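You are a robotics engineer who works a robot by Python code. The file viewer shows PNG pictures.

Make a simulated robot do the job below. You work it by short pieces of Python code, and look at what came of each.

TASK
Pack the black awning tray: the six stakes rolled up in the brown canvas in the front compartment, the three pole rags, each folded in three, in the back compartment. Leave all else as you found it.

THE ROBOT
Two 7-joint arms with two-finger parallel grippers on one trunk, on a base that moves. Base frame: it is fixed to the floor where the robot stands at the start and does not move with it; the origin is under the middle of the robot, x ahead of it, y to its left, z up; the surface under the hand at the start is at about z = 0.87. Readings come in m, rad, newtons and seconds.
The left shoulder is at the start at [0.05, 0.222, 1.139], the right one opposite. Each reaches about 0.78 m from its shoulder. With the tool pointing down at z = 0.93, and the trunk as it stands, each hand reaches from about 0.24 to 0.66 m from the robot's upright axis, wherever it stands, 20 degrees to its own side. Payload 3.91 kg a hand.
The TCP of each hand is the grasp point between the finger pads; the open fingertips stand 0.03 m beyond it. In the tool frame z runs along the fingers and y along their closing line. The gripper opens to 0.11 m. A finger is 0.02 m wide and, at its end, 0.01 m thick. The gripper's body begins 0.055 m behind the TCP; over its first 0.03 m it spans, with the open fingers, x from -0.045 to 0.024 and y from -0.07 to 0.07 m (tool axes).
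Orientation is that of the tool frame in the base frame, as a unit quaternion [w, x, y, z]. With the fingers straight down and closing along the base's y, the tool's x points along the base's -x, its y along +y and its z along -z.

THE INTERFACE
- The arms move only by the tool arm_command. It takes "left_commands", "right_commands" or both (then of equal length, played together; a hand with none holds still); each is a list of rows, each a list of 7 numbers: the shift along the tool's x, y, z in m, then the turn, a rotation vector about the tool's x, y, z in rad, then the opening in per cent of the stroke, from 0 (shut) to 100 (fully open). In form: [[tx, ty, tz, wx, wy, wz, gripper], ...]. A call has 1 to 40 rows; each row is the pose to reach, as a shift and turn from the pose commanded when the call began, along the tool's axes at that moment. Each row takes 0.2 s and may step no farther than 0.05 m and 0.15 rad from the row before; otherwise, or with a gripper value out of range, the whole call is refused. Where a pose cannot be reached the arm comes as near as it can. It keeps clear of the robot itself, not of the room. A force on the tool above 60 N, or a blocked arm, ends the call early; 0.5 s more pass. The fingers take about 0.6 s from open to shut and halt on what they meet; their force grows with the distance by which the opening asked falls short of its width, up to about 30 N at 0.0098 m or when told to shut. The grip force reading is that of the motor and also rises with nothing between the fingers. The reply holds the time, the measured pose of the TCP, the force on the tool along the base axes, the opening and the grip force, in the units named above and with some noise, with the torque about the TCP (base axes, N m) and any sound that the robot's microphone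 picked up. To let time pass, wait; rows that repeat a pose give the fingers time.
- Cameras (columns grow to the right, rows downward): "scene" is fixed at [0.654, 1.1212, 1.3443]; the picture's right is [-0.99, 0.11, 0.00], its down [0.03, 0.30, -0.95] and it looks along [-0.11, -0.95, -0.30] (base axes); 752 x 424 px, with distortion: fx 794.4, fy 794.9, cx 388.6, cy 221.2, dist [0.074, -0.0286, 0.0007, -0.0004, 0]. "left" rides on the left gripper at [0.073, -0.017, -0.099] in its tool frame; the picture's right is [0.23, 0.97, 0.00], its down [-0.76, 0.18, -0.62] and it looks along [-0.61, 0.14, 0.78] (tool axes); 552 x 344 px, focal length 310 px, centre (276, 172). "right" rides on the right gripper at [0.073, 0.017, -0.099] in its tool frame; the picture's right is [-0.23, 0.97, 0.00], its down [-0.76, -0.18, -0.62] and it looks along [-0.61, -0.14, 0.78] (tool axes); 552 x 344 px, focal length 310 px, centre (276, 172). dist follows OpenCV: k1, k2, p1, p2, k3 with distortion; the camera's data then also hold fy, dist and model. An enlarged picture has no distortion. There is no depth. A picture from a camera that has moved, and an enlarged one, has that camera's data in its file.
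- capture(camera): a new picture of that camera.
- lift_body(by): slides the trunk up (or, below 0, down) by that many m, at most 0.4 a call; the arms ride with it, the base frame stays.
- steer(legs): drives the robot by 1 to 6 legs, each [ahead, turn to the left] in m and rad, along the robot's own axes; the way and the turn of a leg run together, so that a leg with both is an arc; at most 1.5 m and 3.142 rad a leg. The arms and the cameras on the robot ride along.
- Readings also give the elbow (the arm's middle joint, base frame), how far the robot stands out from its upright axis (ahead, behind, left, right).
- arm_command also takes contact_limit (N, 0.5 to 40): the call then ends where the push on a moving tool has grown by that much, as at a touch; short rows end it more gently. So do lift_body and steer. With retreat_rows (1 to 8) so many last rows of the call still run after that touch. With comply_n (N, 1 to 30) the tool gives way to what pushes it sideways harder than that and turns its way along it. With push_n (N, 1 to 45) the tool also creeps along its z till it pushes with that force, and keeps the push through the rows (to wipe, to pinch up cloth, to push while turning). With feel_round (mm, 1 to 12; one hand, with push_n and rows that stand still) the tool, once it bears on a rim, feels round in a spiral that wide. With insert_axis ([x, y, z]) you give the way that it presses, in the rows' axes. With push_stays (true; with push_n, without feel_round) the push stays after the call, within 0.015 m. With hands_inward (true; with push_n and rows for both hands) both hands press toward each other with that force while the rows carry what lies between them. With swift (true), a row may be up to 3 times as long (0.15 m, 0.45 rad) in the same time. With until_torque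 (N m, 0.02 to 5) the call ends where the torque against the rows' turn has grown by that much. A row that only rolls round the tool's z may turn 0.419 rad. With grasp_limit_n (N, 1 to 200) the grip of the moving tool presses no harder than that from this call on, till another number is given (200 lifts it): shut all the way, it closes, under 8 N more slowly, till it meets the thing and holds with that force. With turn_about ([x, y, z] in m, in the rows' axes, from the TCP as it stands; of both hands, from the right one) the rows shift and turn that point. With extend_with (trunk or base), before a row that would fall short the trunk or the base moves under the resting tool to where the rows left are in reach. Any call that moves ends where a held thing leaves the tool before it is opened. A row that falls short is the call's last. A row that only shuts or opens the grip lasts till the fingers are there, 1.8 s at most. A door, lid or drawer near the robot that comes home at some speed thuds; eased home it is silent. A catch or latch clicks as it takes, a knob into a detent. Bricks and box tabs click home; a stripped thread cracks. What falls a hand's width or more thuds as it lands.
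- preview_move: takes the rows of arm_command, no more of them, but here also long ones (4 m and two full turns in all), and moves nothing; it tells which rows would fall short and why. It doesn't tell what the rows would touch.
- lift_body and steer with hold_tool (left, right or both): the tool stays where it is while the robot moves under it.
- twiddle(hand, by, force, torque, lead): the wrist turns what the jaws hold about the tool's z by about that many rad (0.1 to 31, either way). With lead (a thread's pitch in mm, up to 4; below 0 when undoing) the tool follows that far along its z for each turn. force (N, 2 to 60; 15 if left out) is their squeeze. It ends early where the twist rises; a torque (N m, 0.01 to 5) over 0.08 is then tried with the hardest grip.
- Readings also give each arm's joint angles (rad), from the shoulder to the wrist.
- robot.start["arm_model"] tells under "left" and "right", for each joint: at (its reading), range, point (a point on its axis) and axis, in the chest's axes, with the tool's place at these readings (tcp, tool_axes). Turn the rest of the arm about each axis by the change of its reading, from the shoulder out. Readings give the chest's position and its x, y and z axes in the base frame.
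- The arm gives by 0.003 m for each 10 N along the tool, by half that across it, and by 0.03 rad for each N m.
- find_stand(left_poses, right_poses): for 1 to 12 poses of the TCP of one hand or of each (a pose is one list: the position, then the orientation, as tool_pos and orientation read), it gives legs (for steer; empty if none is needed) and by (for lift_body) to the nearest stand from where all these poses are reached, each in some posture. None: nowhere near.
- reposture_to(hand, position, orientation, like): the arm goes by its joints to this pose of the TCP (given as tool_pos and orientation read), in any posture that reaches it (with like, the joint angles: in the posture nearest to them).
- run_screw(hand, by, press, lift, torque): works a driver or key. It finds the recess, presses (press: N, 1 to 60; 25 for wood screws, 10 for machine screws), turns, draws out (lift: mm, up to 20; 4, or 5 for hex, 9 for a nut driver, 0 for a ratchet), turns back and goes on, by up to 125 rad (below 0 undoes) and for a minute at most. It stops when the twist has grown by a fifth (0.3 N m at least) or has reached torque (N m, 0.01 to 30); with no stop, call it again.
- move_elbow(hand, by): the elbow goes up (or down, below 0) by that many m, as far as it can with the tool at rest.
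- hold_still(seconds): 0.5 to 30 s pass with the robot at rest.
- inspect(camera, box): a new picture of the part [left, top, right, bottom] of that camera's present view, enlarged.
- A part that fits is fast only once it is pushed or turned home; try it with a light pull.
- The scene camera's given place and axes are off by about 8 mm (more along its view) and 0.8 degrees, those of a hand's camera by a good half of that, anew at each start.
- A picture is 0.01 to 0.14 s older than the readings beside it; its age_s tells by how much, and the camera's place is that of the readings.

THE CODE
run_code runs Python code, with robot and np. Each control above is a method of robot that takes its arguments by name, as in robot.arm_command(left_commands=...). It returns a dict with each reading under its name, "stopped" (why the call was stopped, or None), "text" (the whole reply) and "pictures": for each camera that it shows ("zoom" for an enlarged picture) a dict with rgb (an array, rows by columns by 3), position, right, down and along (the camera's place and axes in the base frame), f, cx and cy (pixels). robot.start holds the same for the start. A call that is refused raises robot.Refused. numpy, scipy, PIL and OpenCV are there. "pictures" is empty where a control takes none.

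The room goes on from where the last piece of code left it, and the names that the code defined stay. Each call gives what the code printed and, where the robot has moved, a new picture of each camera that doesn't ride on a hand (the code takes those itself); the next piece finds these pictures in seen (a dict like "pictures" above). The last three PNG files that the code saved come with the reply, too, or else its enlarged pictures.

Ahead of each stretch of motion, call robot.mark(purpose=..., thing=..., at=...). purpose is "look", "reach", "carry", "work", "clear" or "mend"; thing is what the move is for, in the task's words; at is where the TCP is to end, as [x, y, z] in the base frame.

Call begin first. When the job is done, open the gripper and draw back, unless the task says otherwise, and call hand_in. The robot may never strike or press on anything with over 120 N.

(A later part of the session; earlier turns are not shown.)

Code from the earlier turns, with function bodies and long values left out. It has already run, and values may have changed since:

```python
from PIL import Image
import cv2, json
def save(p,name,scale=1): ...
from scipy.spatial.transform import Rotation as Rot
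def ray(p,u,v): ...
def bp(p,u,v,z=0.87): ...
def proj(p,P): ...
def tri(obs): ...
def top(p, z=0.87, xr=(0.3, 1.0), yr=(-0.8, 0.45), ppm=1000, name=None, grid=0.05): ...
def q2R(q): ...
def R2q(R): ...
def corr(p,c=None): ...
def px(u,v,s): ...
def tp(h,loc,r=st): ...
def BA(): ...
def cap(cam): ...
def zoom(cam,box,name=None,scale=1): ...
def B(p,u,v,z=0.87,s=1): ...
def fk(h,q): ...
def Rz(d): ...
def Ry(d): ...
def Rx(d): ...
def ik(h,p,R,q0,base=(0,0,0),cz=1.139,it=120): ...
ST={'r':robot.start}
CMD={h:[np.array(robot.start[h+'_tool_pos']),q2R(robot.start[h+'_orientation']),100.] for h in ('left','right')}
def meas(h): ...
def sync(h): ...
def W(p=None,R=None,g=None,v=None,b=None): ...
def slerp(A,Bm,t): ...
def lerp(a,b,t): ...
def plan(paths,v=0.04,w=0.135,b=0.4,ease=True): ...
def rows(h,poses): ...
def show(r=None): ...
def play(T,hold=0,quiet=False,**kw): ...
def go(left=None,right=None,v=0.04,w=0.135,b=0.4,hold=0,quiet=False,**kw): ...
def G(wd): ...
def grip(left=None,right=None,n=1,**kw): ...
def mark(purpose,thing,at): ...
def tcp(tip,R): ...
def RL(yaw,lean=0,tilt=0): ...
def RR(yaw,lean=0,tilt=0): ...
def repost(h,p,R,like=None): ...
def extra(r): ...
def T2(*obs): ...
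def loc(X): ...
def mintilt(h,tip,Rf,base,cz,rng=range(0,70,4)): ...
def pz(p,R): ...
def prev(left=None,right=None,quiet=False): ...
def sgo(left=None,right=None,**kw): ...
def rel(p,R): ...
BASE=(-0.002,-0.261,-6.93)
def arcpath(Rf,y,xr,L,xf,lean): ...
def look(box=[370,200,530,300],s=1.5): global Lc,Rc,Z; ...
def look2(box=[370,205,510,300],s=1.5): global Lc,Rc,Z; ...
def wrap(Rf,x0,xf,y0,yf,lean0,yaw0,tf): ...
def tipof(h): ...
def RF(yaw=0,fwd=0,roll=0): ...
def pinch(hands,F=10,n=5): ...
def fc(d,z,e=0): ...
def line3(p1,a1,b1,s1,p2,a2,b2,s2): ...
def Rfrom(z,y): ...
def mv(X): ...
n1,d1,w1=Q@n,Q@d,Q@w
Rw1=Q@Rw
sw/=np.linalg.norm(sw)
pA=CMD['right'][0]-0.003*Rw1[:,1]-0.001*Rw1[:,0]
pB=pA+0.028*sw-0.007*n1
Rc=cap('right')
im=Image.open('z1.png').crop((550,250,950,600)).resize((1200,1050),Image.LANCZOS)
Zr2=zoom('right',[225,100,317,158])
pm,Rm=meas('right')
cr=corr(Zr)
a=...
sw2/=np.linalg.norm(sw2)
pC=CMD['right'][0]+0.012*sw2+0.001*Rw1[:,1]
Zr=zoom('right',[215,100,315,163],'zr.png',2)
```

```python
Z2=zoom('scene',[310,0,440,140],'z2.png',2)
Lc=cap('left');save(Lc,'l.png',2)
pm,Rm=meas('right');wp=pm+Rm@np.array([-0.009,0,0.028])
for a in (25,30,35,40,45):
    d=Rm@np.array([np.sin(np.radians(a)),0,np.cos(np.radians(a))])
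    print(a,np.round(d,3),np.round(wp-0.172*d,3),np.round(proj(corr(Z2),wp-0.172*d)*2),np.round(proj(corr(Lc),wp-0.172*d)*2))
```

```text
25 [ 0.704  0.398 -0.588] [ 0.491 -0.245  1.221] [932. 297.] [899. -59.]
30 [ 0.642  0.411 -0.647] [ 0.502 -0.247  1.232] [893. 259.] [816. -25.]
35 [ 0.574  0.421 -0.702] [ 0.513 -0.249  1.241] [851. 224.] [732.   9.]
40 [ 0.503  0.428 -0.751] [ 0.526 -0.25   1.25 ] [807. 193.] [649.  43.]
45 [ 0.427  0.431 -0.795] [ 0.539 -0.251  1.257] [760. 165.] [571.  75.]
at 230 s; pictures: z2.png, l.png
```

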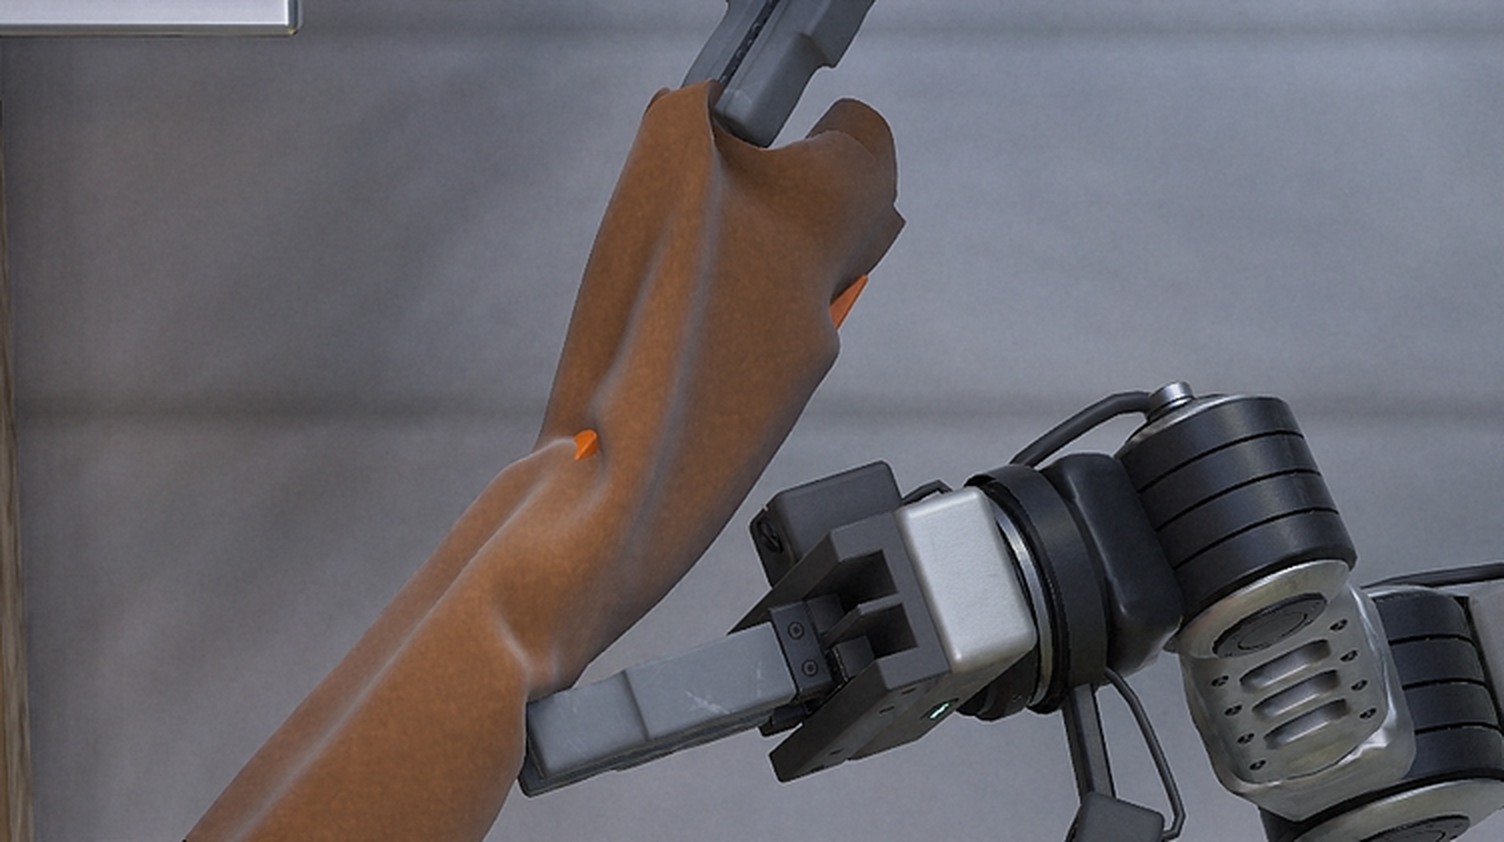

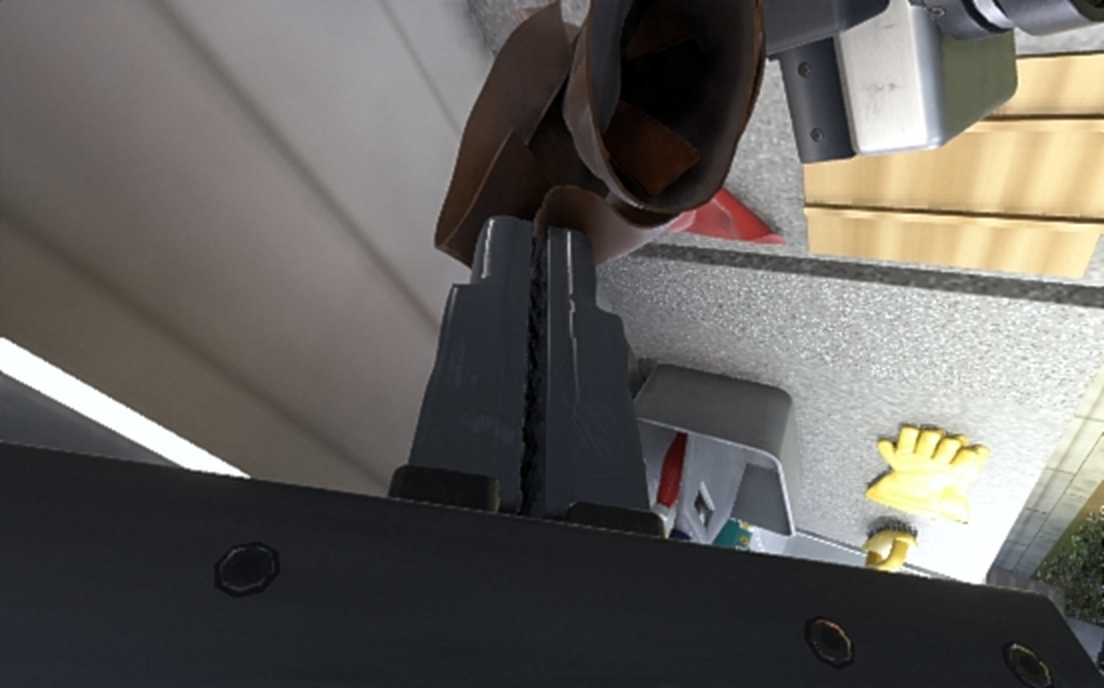

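```python
AS=np.radians(31);dT=np.array([np.sin(AS),0,np.cos(AS)]);nT=np.array([np.cos(AS),0,-np.sin(AS)]);wT=np.array([-0.008,0,0.027])
pl=tipof('left')
def rpose(R,L,pl):
    V=pl+L*(R@dT)+0.018*(R@nT)-0.015*R[:,1]
    return V-R@wT
qr=ST['r']['right_joint angles'];ql=ST['r']['left_joint angles']
for pitch,roll in ((10,10),(15,15),(20,15),(15,22)):
    R=Rw1@Rot.from_rotvec([0,0,-np.radians(roll)]).as_matrix()
    R2=Rw1@Rot.from_rotvec([0,0,np.radians(roll)]).as_matrix()
    if abs(R2[2,1])<abs(R[2,1]): R=R2
    Ra=R@Rot.from_rotvec([0,-np.radians(pitch),0]).as_matrix()
    for L in (0.205,0.26):
        p=rpose(Ra,L,pl);q,e,el=ik('right',p,Ra,qr,BASE,1.137)
        print(pitch,roll,'z',np.round(Ra[:,2],2),'d',np.round(Ra@dT,2),'p',np.round(p,3),'cam',np.round(p+Ra@np.array([0.09,0.017,-0.099]),3),round(e,4),np.round(el,2),np.round(q,1))
Rl=CMD['left'][1]
for dz in (0.06,0.1,0.14):
  for k in (0,15,30):
    R=Rz(-k*0.7)@Ry(-k)@Rl
    tip=pl+dz*np.array([-0.42,-0.2,0.88]);q,e,el=ik('left',tcp(tip,R),R,ql,BASE,1.137);print(dz,k,np.round(R[:,2],2),round(e,4),np.round(q,1))
```

```text
10 10 z [ 0.96  0.26 -0.06] d [ 0.76  0.33 -0.56] p [ 0.677 -0.171  1.137] cam [ 0.567 -0.163  1.06 ] 0.0002 [ 0.31 -0.44  1.09] [ 1.4 -0.2 -1.2  0.9 -0.  -0.7  1.4]
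10 10 z [ 0.96  0.26 -0.06] d [ 0.76  0.33 -0.56] p [ 0.719 -0.153  1.107] cam [ 0.609 -0.144  1.03 ] 0.0118 [ 0.3  -0.39  1.13] [ 1.5 -0.4 -1.6  0.5  0.1 -0.5  1.7]
15 15 z [0.96 0.26 0.02] d [ 0.82  0.3  -0.49] p [ 0.691 -0.179  1.149] cam [ 0.59  -0.175  1.06 ] 0.0001 [ 0.31 -0.44  1.1 ] [ 1.4 -0.2 -1.2  0.8 -0.2 -0.6  1.4]
15 15 z [0.96 0.26 0.02] d [ 0.82  0.3  -0.49] p [ 0.736 -0.162  1.122] cam [ 0.635 -0.159  1.033] 0.0194 [ 0.3  -0.39  1.13] [ 1.5 -0.4 -1.6  0.4 -0.1 -0.4  1.8]
20 15 z [0.96 0.25 0.11] d [ 0.86  0.3  -0.41] p [ 0.702 -0.178  1.161] cam [ 0.608 -0.171  1.064] 0.0001 [ 0.31 -0.42  1.1 ] [ 1.4 -0.3 -1.2  0.7 -0.4 -0.6  1.6]
20 15 z [0.96 0.25 0.11] d [ 0.86  0.3  -0.41] p [ 0.749 -0.161  1.139] cam [ 0.656 -0.154  1.042] 0.0315 [ 0.3  -0.39  1.13] [ 1.5 -0.4 -1.6  0.4 -0.3 -0.4  2. ]
15 22 z [0.96 0.29 0.03] d [ 0.83  0.27 -0.49] p [ 0.695 -0.189  1.149] cam [ 0.597 -0.199  1.057] 0.0 [ 0.31 -0.45  1.1 ] [ 1.4 -0.2 -1.2  0.9 -0.1 -0.6  1.3]
15 22 z [0.96 0.29 0.03] d [ 0.83  0.27 -0.49] p [ 0.74  -0.174  1.122] cam [ 0.642 -0.184  1.03 ] 0.0145 [ 0.3  -0.39  1.13] [ 1.5 -0.4 -1.6  0.4 -0.2 -0.3  1.8]
0.06 0 [ 0.54  0.2  -0.82] 0.0 [ 2.4  0.1 -1.7  0.8  1.6 -1.9  1.7]
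0.06 15 [ 0.76  0.06 -0.65] 0.0 [ 2.4  0.3 -1.6  1.3  1.5 -1.6  1.9]
0.06 30 [ 0.89 -0.13 -0.44] 0.0 [ 2.4  0.5 -1.6  1.7  1.3 -1.4  2. ]
0.1 0 [ 0.54  0.2  -0.82] 0.0001 [ 2.5 -0.  -1.7  0.6  1.6 -1.9  1.6]
0.1 15 [ 0.76  0.06 -0.65] 0.0 [ 2.5  0.2 -1.6  1.2  1.6 -1.7  1.8]
0.1 30 [ 0.89 -0.13 -0.44] 0.0001 [ 2.5  0.5 -1.6  1.6  1.4 -1.4  1.9]
0.14 0 [ 0.54  0.2  -0.82] 0.0013 [ 2.5 -0.3 -2.   0.1  1.9 -2.   1.4]
0.14 15 [ 0.76  0.06 -0.65] 0.0001 [ 2.6  0.2 -1.6  1.1  1.6 -1.7  1.7]
0.14 30 [ 0.89 -0.13 -0.44] 0.0 [ 2.5  0.4 -1.6  1.5  1.4 -1.5  1.9]
at 230 s; pictures: none, as the robot has not moved
```

```python
for pitch,roll in ((15,12),(20,15),(25,15),(30,20)):
    R=Rw1@Rot.from_rotvec([0,0,-np.radians(roll)]).as_matrix()
    R2=Rw1@Rot.from_rotvec([0,0,np.radians(roll)]).as_matrix()
    if abs(R2[2,1])<abs(R[2,1]): R=R2
    Ra=R@Rot.from_rotvec([0,np.radians(pitch),0]).as_matrix()
    for L in (0.205,0.26,0.33):
        p=rpose(Ra,L,pl);q,e,el=ik('right',p,Ra,qr,BASE,1.137)
        print(pitch,roll,'z',np.round(Ra[:,2],2),'y',np.round(Ra[:,1],2),'d',np.round(Ra@dT,2),'p',np.round(p,3),'cam',np.round(p+Ra@np.array([0.09,0.017,-0.099]),3),round(e,4),np.round(el,2),np.round(q,1))
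print(np.linalg.norm(pm+Rm@wT-pl))
```

```text
15 12 z [ 0.82  0.31 -0.47] y [-0.25  0.95  0.2 ] d [ 0.44  0.29 -0.85] p [ 0.608 -0.185  1.095] cam [ 0.476 -0.196  1.068] 0.0001 [ 0.32 -0.48  1.1 ] [ 1.4 -0.1 -1.2  1.3  0.5 -1.1  1. ]
15 12 z [ 0.82  0.31 -0.47] y [-0.25  0.95  0.2 ] d [ 0.44  0.29 -0.85] p [ 0.632 -0.169  1.049] cam [ 0.501 -0.18   1.021] 0.0 [ 0.31 -0.46  1.08] [ 1.4 -0.1 -1.2  1.1  0.5 -1.   1. ]
15 12 z [ 0.82  0.31 -0.47] y [-0.25  0.95  0.2 ] d [ 0.44  0.29 -0.85] p [ 0.664 -0.148  0.99 ] cam [ 0.532 -0.159  0.962] 0.0 [ 0.3  -0.41  1.07] [ 1.3 -0.3 -1.3  0.7  0.5 -0.7  1. ]
20 15 z [ 0.78  0.3  -0.55] y [-0.26  0.95  0.15] d [ 0.38  0.24 -0.89] p [ 0.595 -0.196  1.09 ] cam [ 0.462 -0.213  1.073] 0.0 [ 0.32 -0.49  1.1 ] [ 1.4 -0.  -1.2  1.3  0.6 -1.2  1. ]
20 15 z [ 0.78  0.3  -0.55] y [-0.26  0.95  0.15] d [ 0.38  0.24 -0.89] p [ 0.616 -0.183  1.041] cam [ 0.483 -0.199  1.024] 0.0 [ 0.31 -0.48  1.08] [ 1.4 -0.1 -1.2  1.2  0.6 -1.1  1. ]
20 15 z [ 0.78  0.3  -0.55] y [-0.26  0.95  0.15] d [ 0.38  0.24 -0.89] p [ 0.642 -0.166  0.978] cam [ 0.509 -0.182  0.961] 0.0 [ 0.31 -0.44  1.07] [ 1.3 -0.2 -1.3  0.9  0.5 -0.9  1. ]
25 15 z [ 0.73  0.3  -0.62] y [-0.26  0.95  0.15] d [ 0.3   0.23 -0.93] p [ 0.579 -0.2    1.087] cam [ 0.446 -0.218  1.081] 0.0001 [ 0.32 -0.5   1.1 ] [ 1.4 -0.  -1.1  1.3  0.7 -1.3  0.9]
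25 15 z [ 0.73  0.3  -0.62] y [-0.26  0.95  0.15] d [ 0.3   0.23 -0.93] p [ 0.596 -0.188  1.036] cam [ 0.462 -0.206  1.03 ] 0.0001 [ 0.31 -0.48  1.08] [ 1.4 -0.1 -1.2  1.2  0.6 -1.2  0.9]
25 15 z [ 0.73  0.3  -0.62] y [-0.26  0.95  0.15] d [ 0.3   0.23 -0.93] p [ 0.617 -0.172  0.971] cam [ 0.483 -0.19   0.965] 0.0001 [ 0.31 -0.46  1.06] [ 1.3 -0.1 -1.3  1.   0.6 -1.   0.9]
30 20 z [ 0.68  0.25 -0.69] y [-0.29  0.96  0.06] d [ 0.24  0.13 -0.96] p [ 0.568 -0.22   1.085] cam [ 0.435 -0.242  1.089] 0.0 [ 0.32 -0.51  1.11] [ 1.5  0.  -1.1  1.4  0.8 -1.4  0.9]
30 20 z [ 0.68  0.25 -0.69] y [-0.29  0.96  0.06] d [ 0.24  0.13 -0.96] p [ 0.581 -0.212  1.032] cam [ 0.448 -0.234  1.036] 0.0 [ 0.31 -0.5   1.09] [ 1.4 -0.  -1.2  1.3  0.7 -1.3  0.9]
30 20 z [ 0.68  0.25 -0.69] y [-0.29  0.96  0.06] d [ 0.24  0.13 -0.96] p [ 0.598 -0.203  0.965] cam [ 0.465 -0.225  0.969] 0.0002 [ 0.31 -0.49  1.06] [ 1.3 -0.  -1.3  1.2  0.6 -1.1  0.9]
0.17073199750967175
at 230 s; pictures: none, as the robot has not moved
```

```python
R=Rw1@Rot.from_rotvec([0,0,-np.radians(15)]).as_matrix()
R2=Rw1@Rot.from_rotvec([0,0,np.radians(15)]).as_matrix()
if abs(R2[2,1])<abs(R[2,1]): R=R2
Ra=R@Rot.from_rotvec([0,np.radians(25),0]).as_matrix()
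Rh=slerp(Rw1,Ra,0.5)
mark('mend','stake caught in the canvas',rpose(Ra,0.21,pl))
sgo(right=[W(rpose(Rh,0.172,pl),Rh,0),W(rpose(Ra,0.175,pl),Ra,0)],v=0.015,w=0.08)
sgo(right=[W(rpose(Ra,0.21,pl),Ra,0)],v=0.005,contact_limit=9,hold=2)
Rc=cap('right');save(Rc,'r.png',2)
Z=zoom('scene',[280,0,440,190],'z1.png',2)
```

```text
l [ 0.5379 -0.2261  1.3002] z [ 0.54  0.19 -0.82] err 0.0011 0.008 F [-3.2, 3.6, -2.7] w 0.002 gf 29.6 q [2.3, 0.2, -1.7, 1.0, 1.6, -1.8, 1.8]
r [ 0.5693 -0.2068  1.1143] z [ 0.73  0.3  -0.62] err 0.0010 0.004 F [0.6, -1.1, 1.8] w 0.0107 gf 27.2 q [1.5, -0.0, -1.1, 1.4, 0.7, -1.3, 0.9]
l [ 0.5379 -0.2262  1.3   ] z [ 0.54  0.19 -0.82] err 0.0011 0.008 F [-3.2, 3.2, -3.8] w 0.0018 gf 29.9 q [2.3, 0.2, -1.7, 1.1, 1.6, -1.8, 1.8]
r [ 0.5796 -0.1985  1.0826] z [ 0.73  0.3  -0.62] err 0.0012 0.002 F [-0.4, -3.6, 5.2] w 0.0107 gf 26.7 q [1.4, -0.0, -1.1, 1.3, 0.7, -1.3, 0.9]
at 238 s; pictures: scene, r.png, z1.png
```

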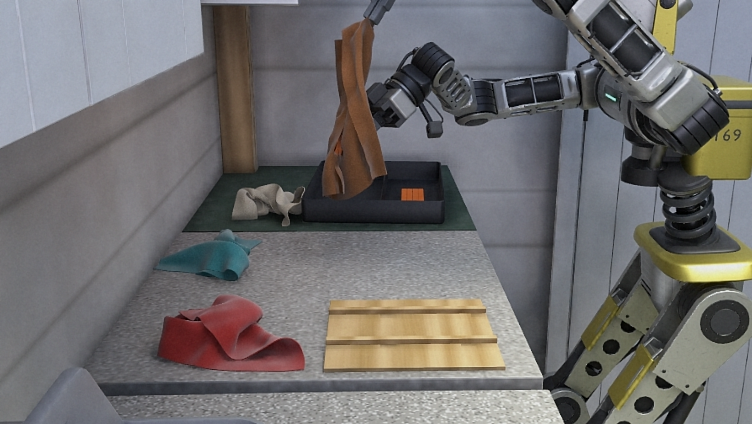

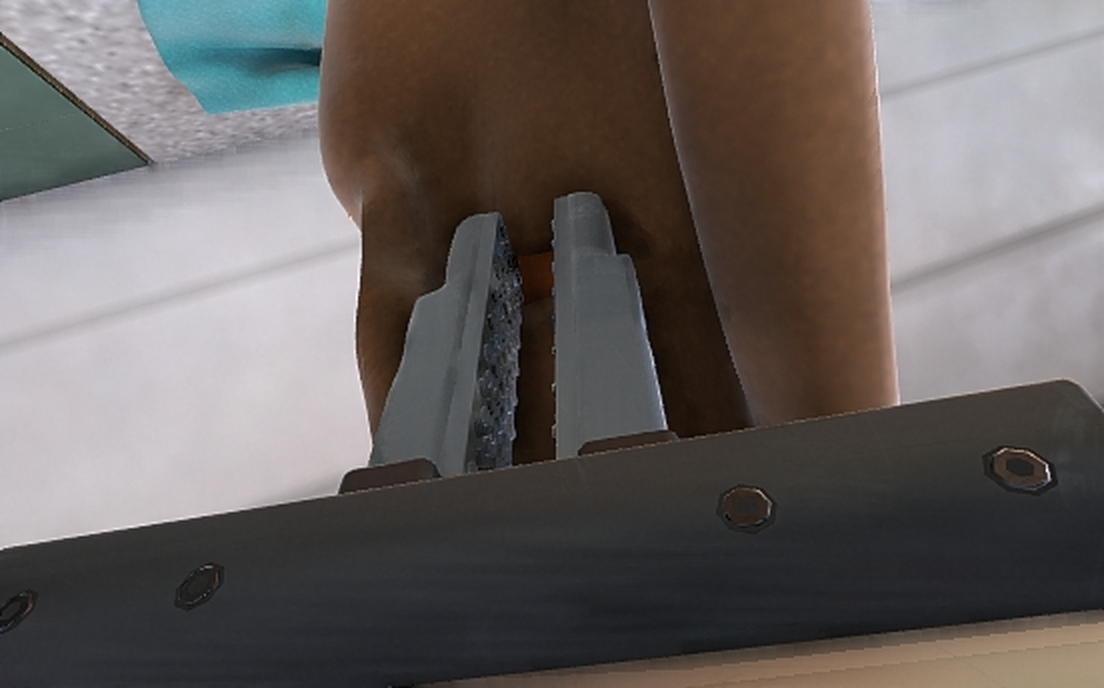

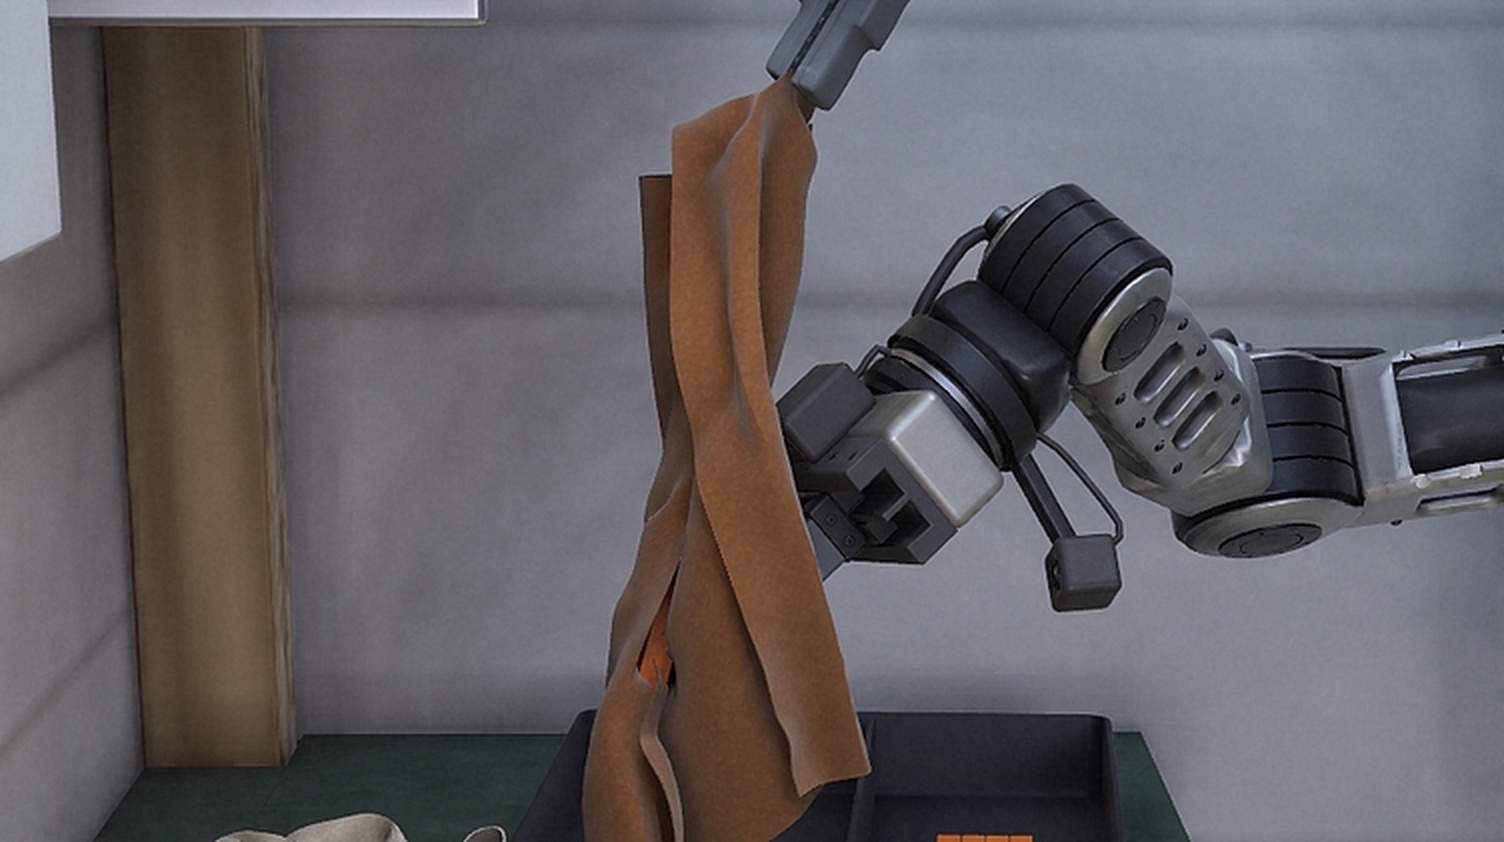

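```python
Z=zoom('scene',[300,115,400,205],'z1.png',2)
Lc=cap('left');save(Lc,'l.png',2)
Z2=zoom('scene',[325,0,425,70],'z2.png',2)
pm,Rm=meas('right');wp=pm+Rm@wT
for s in (-0.172,-0.1,-0.05,0,0.025): print(s,np.round(wp+s*Rm@dT,3),np.round(proj(corr(Z),wp+s*Rm@dT)*2),np.round(proj(corr(Lc),wp+s*Rm@dT)*2))
```

```text
-0.172 [ 0.553 -0.228  1.232] [ 929. -657.] [602.  98.]
-0.1 [ 0.574 -0.212  1.165] [ 817. -265.] [646.  14.]
-0.05 [ 0.589 -0.201  1.118] [739.   6.] [665. -23.]
0 [ 0.604 -0.19   1.072] [662. 277.] [679. -50.]
0.025 [ 0.612 -0.184  1.049] [623. 412.] [685. -61.]
at 245 s; pictures: z1.png, l.png, z2.png
```

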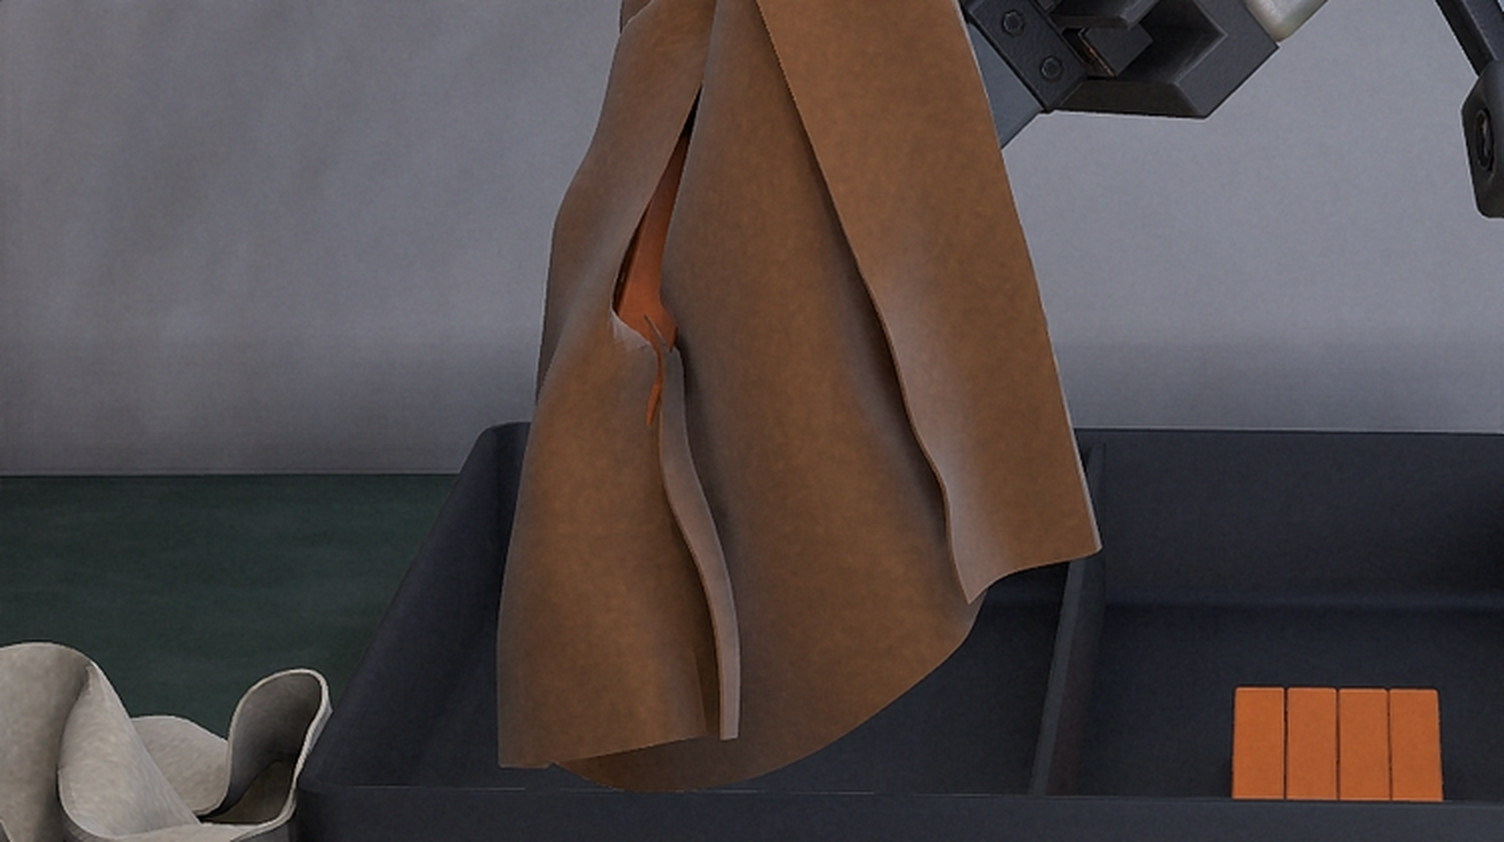

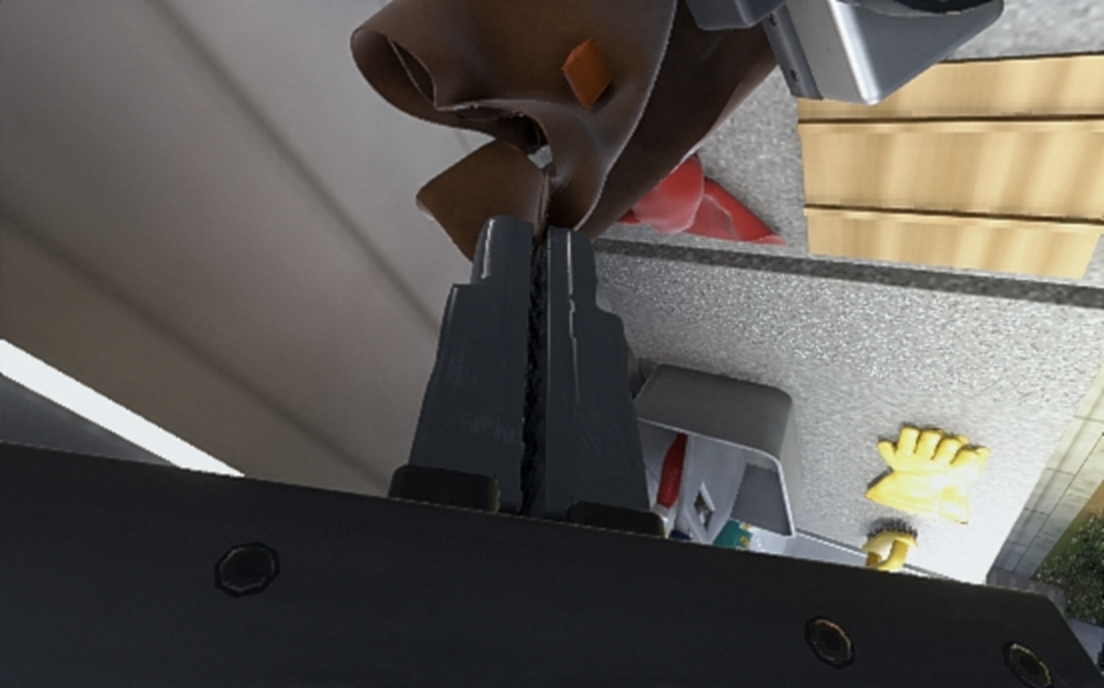

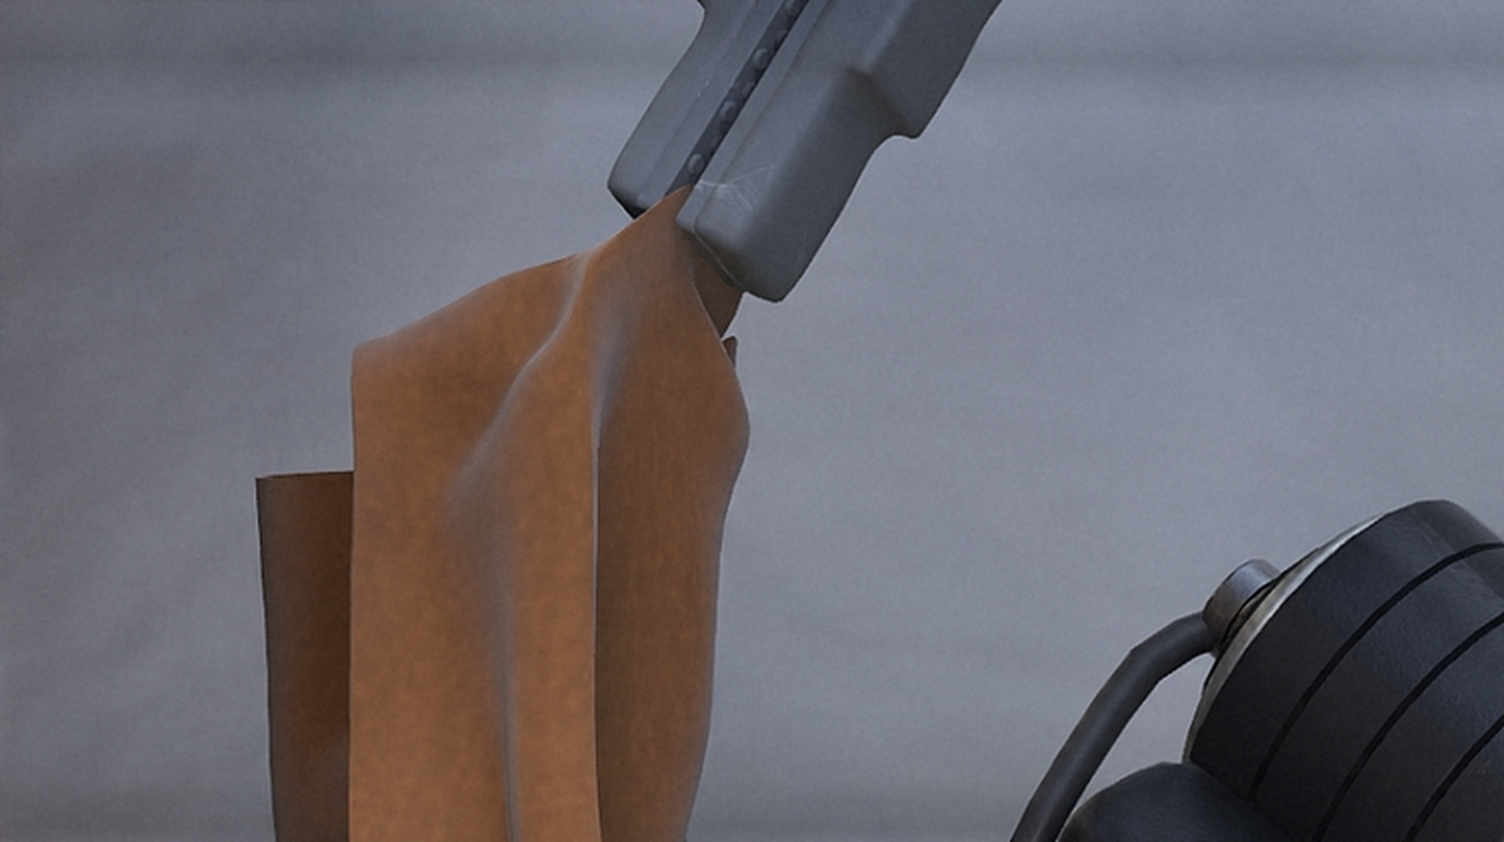

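```python
mark('mend','stake caught in the canvas',rpose(Ra,0.225,pl))
sgo(right=[W(rpose(Ra,0.225,pl),Ra,0)],v=0.003,contact_limit=10,hold=2)
Rc=cap('right');Lc=cap('left');Image.fromarray(np.hstack([Lc['rgb'],Rc['rgb']])).resize((1656,516),Image.LANCZOS).save('lr.png')
Z=zoom('scene',[270,0,450,215],'z1.png',2)
```

```text
l [ 0.5379 -0.2261  1.2991] z [ 0.54  0.19 -0.82] err 0.0011 0.008 F [-3.1, 4.0, -7.4] w 0.0018 gf 30.2 q [2.3, 0.2, -1.7, 1.1, 1.6, -1.8, 1.8]
r [ 0.5834 -0.195   1.0714] z [ 0.73  0.3  -0.61] err 0.0035 0.005 F [-1.4, -3.2, 9.3] w 0.0107 gf 27.0 q [1.4, -0.0, -1.1, 1.3, 0.7, -1.3, 0.9]
at 251 s; pictures: scene, lr.png, z1.png
```

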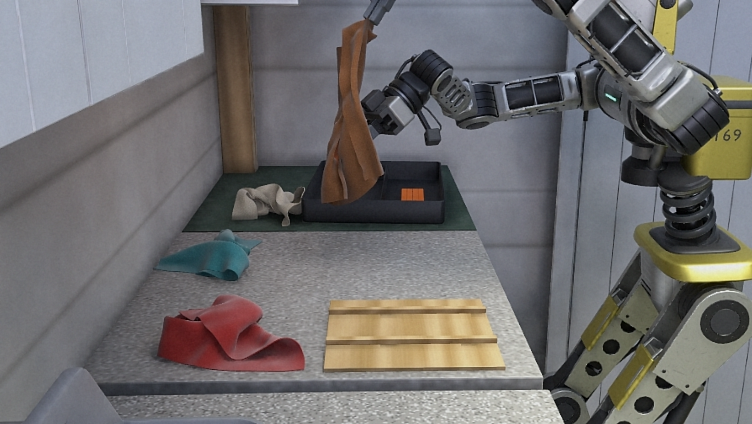

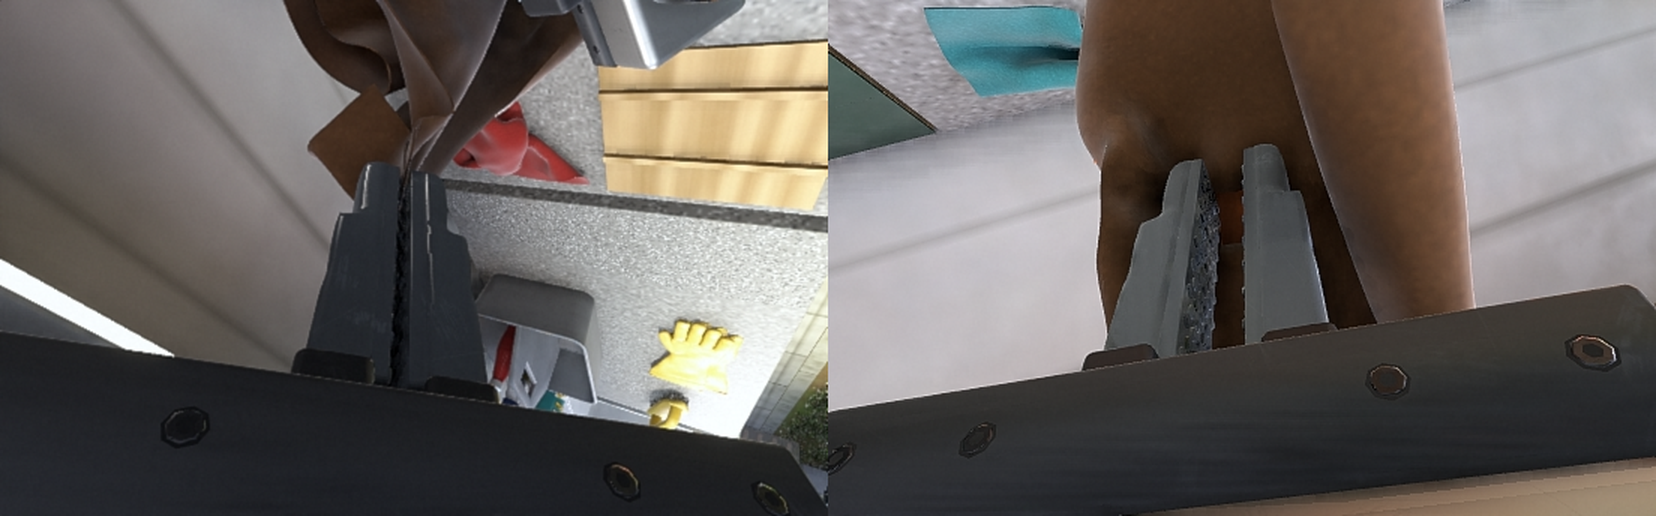

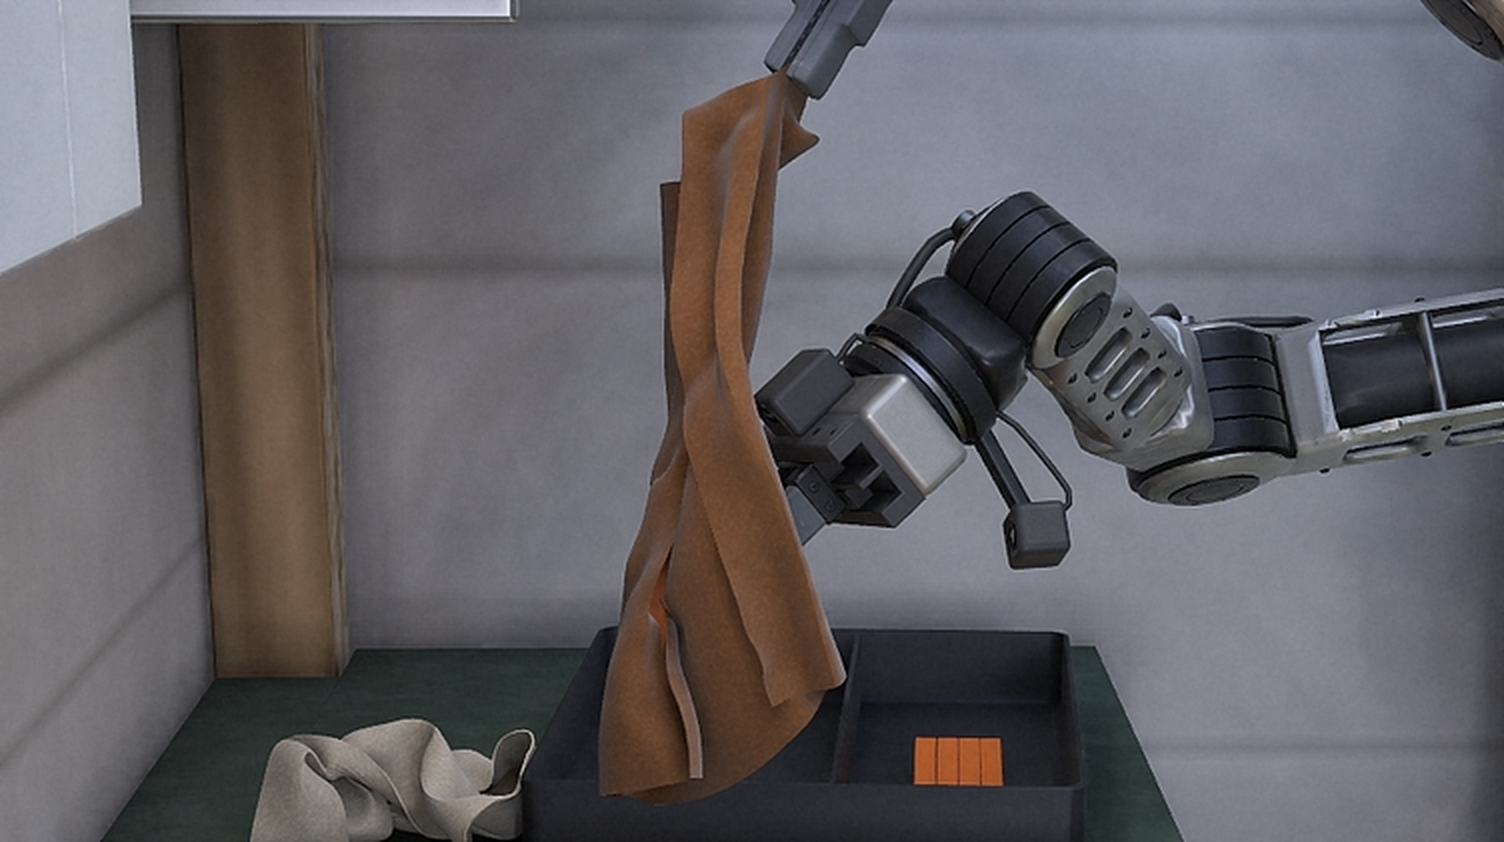

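```python
Zr=zoom('right',[205,90,335,171],'zr0.png',2)
mark('mend','stake caught in the canvas',rpose(Ra,0.237,pl))
sgo(right=[W(rpose(Ra,0.237,pl),Ra,0)],v=0.003,contact_limit=10,hold=2)
Zr=zoom('right',[205,90,335,171],'zr.png',2)
Z=zoom('scene',[270,0,450,215],'z1.png',2)
```

```text
off right [-0.0028  0.0007  0.0057]
l [ 0.538  -0.226   1.2979] z [ 0.54  0.19 -0.82] err 0.0019 0.010 F [-3.7, 4.8, -11.2] w 0.0018 gf 30.0 q [2.3, 0.2, -1.7, 1.1, 1.6, -1.8, 1.9]
r [ 0.5859 -0.1923  1.063 ] z [ 0.74  0.3  -0.61] err 0.0063 0.012 F [-2.6, -3.0, 15.1] w 0.0107 gf 27.3 q [1.4, -0.0, -1.2, 1.3, 0.6, -1.2, 0.9]
at 260 s; pictures: scene, zr0.png, zr.png, z1.png
```

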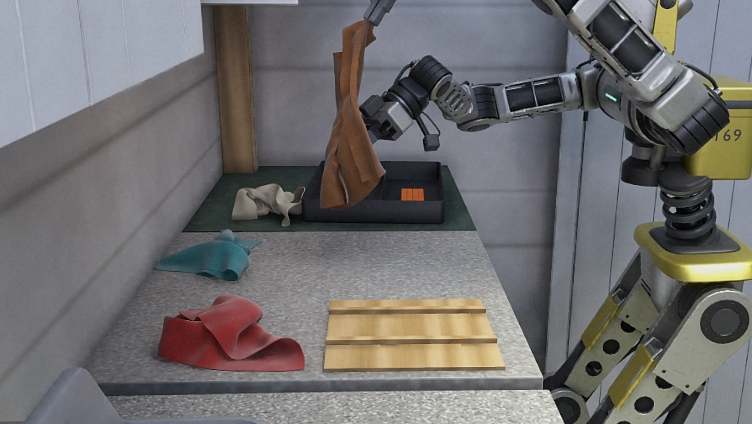

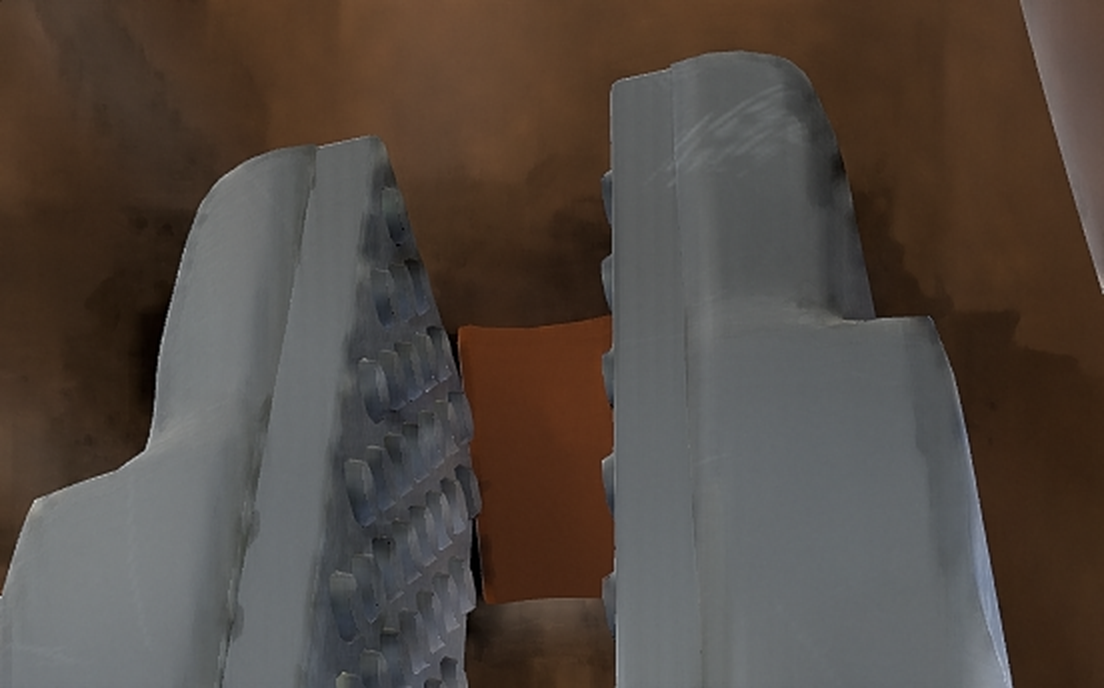

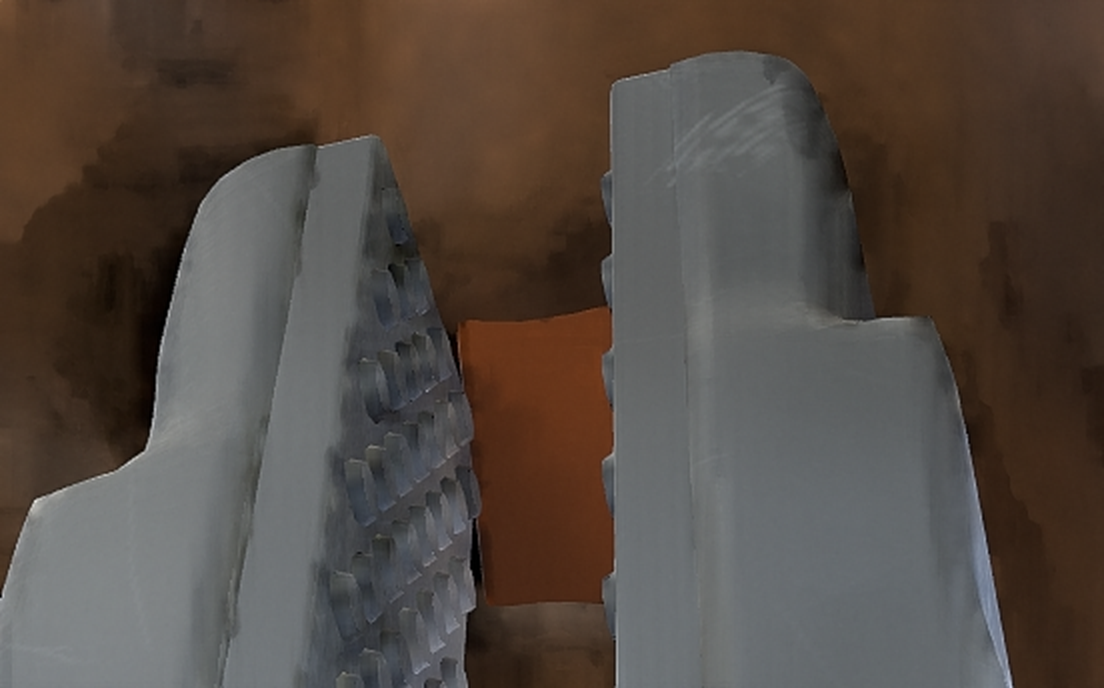

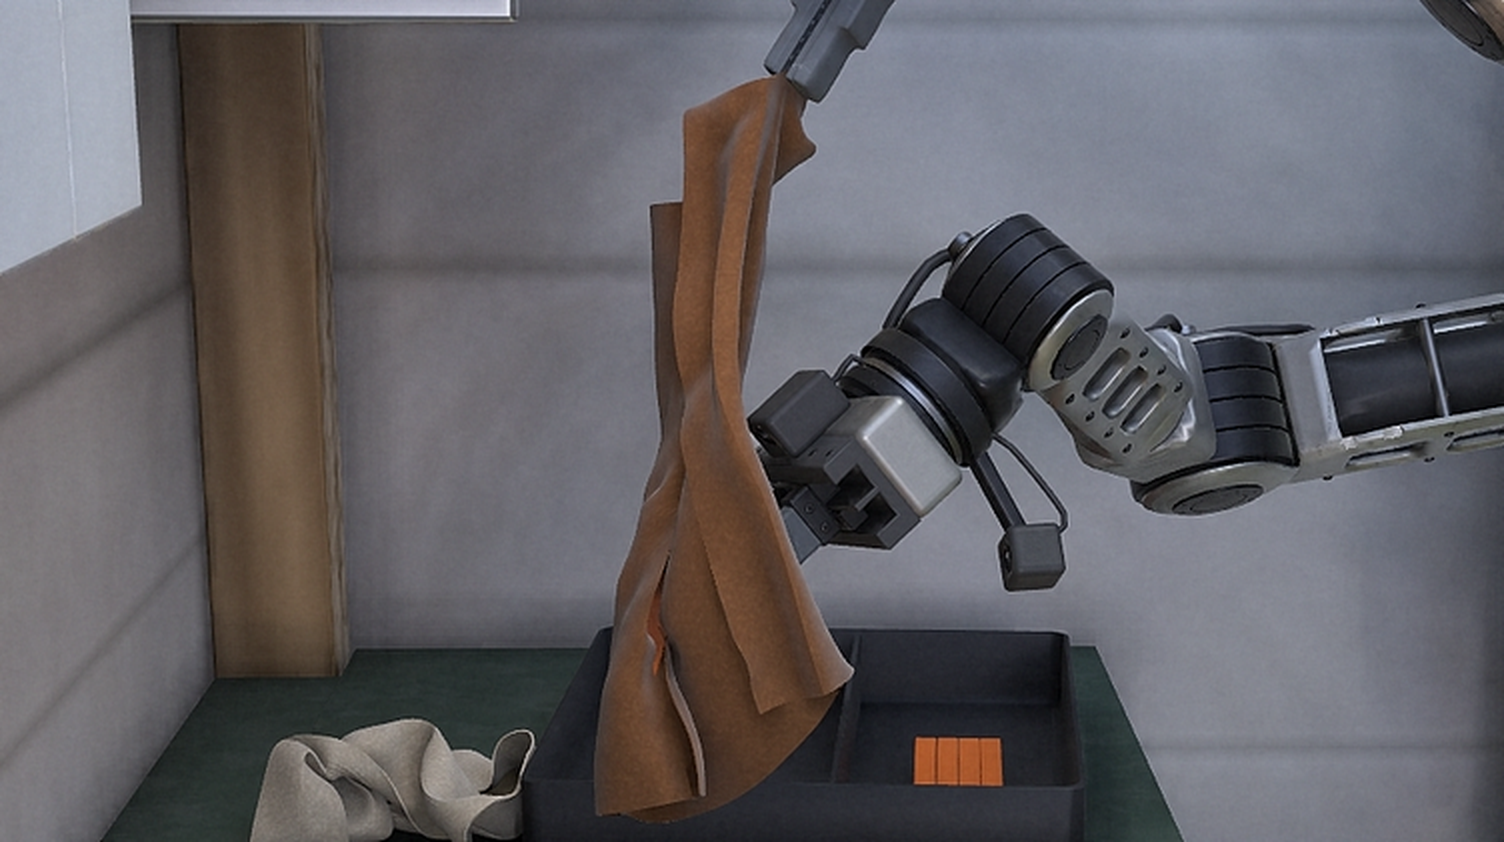

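```python
Z=zoom('scene',[310,130,370,190]);
pm,Rm=meas('right');wp=pm+Rm@wT
a=Z['rgb'].copy();a=cv2.resize(a,None,fx=2,fy=2,interpolation=cv2.INTER_CUBIC)
a=(255*(a/255.)**0.7).astype(np.uint8)
c0=pm+Rm@np.array([-0.0035,0,0.030])  # point on the front face
def box(c0,Rm,s0,s1):
    d=Rm@dT;n=Rm@nT;w=Rm[:,1]
    return np.array([[c0+s*d-k*0.012*n+j*0.006*w for s in (s0,s1)] for k in (0,1) for j in (-1,1)])
b=a.copy()
for seg in box(c0,Rm,-0.175,0.02):
    uv=(proj(corr(Z),seg)*2+np.array([0,33])).astype(int);cv2.line(b,tuple(map(int,uv[0])),tuple(map(int,uv[1])),(0,255,0),1)
Image.fromarray(np.hstack([a[:,350:1150],b[:,350:1150]])).save('z1.png')
Lc=cap('left');a=(255*(Lc['rgb']/255.)**0.7).astype(np.uint8);Image.fromarray(a).resize((1104,688),Image.LANCZOS).save('l.png')
Rc=cap('right');save(Rc,'r.png',2)
```

```text
at 267 s; pictures: z1.png, l.png, r.png
```

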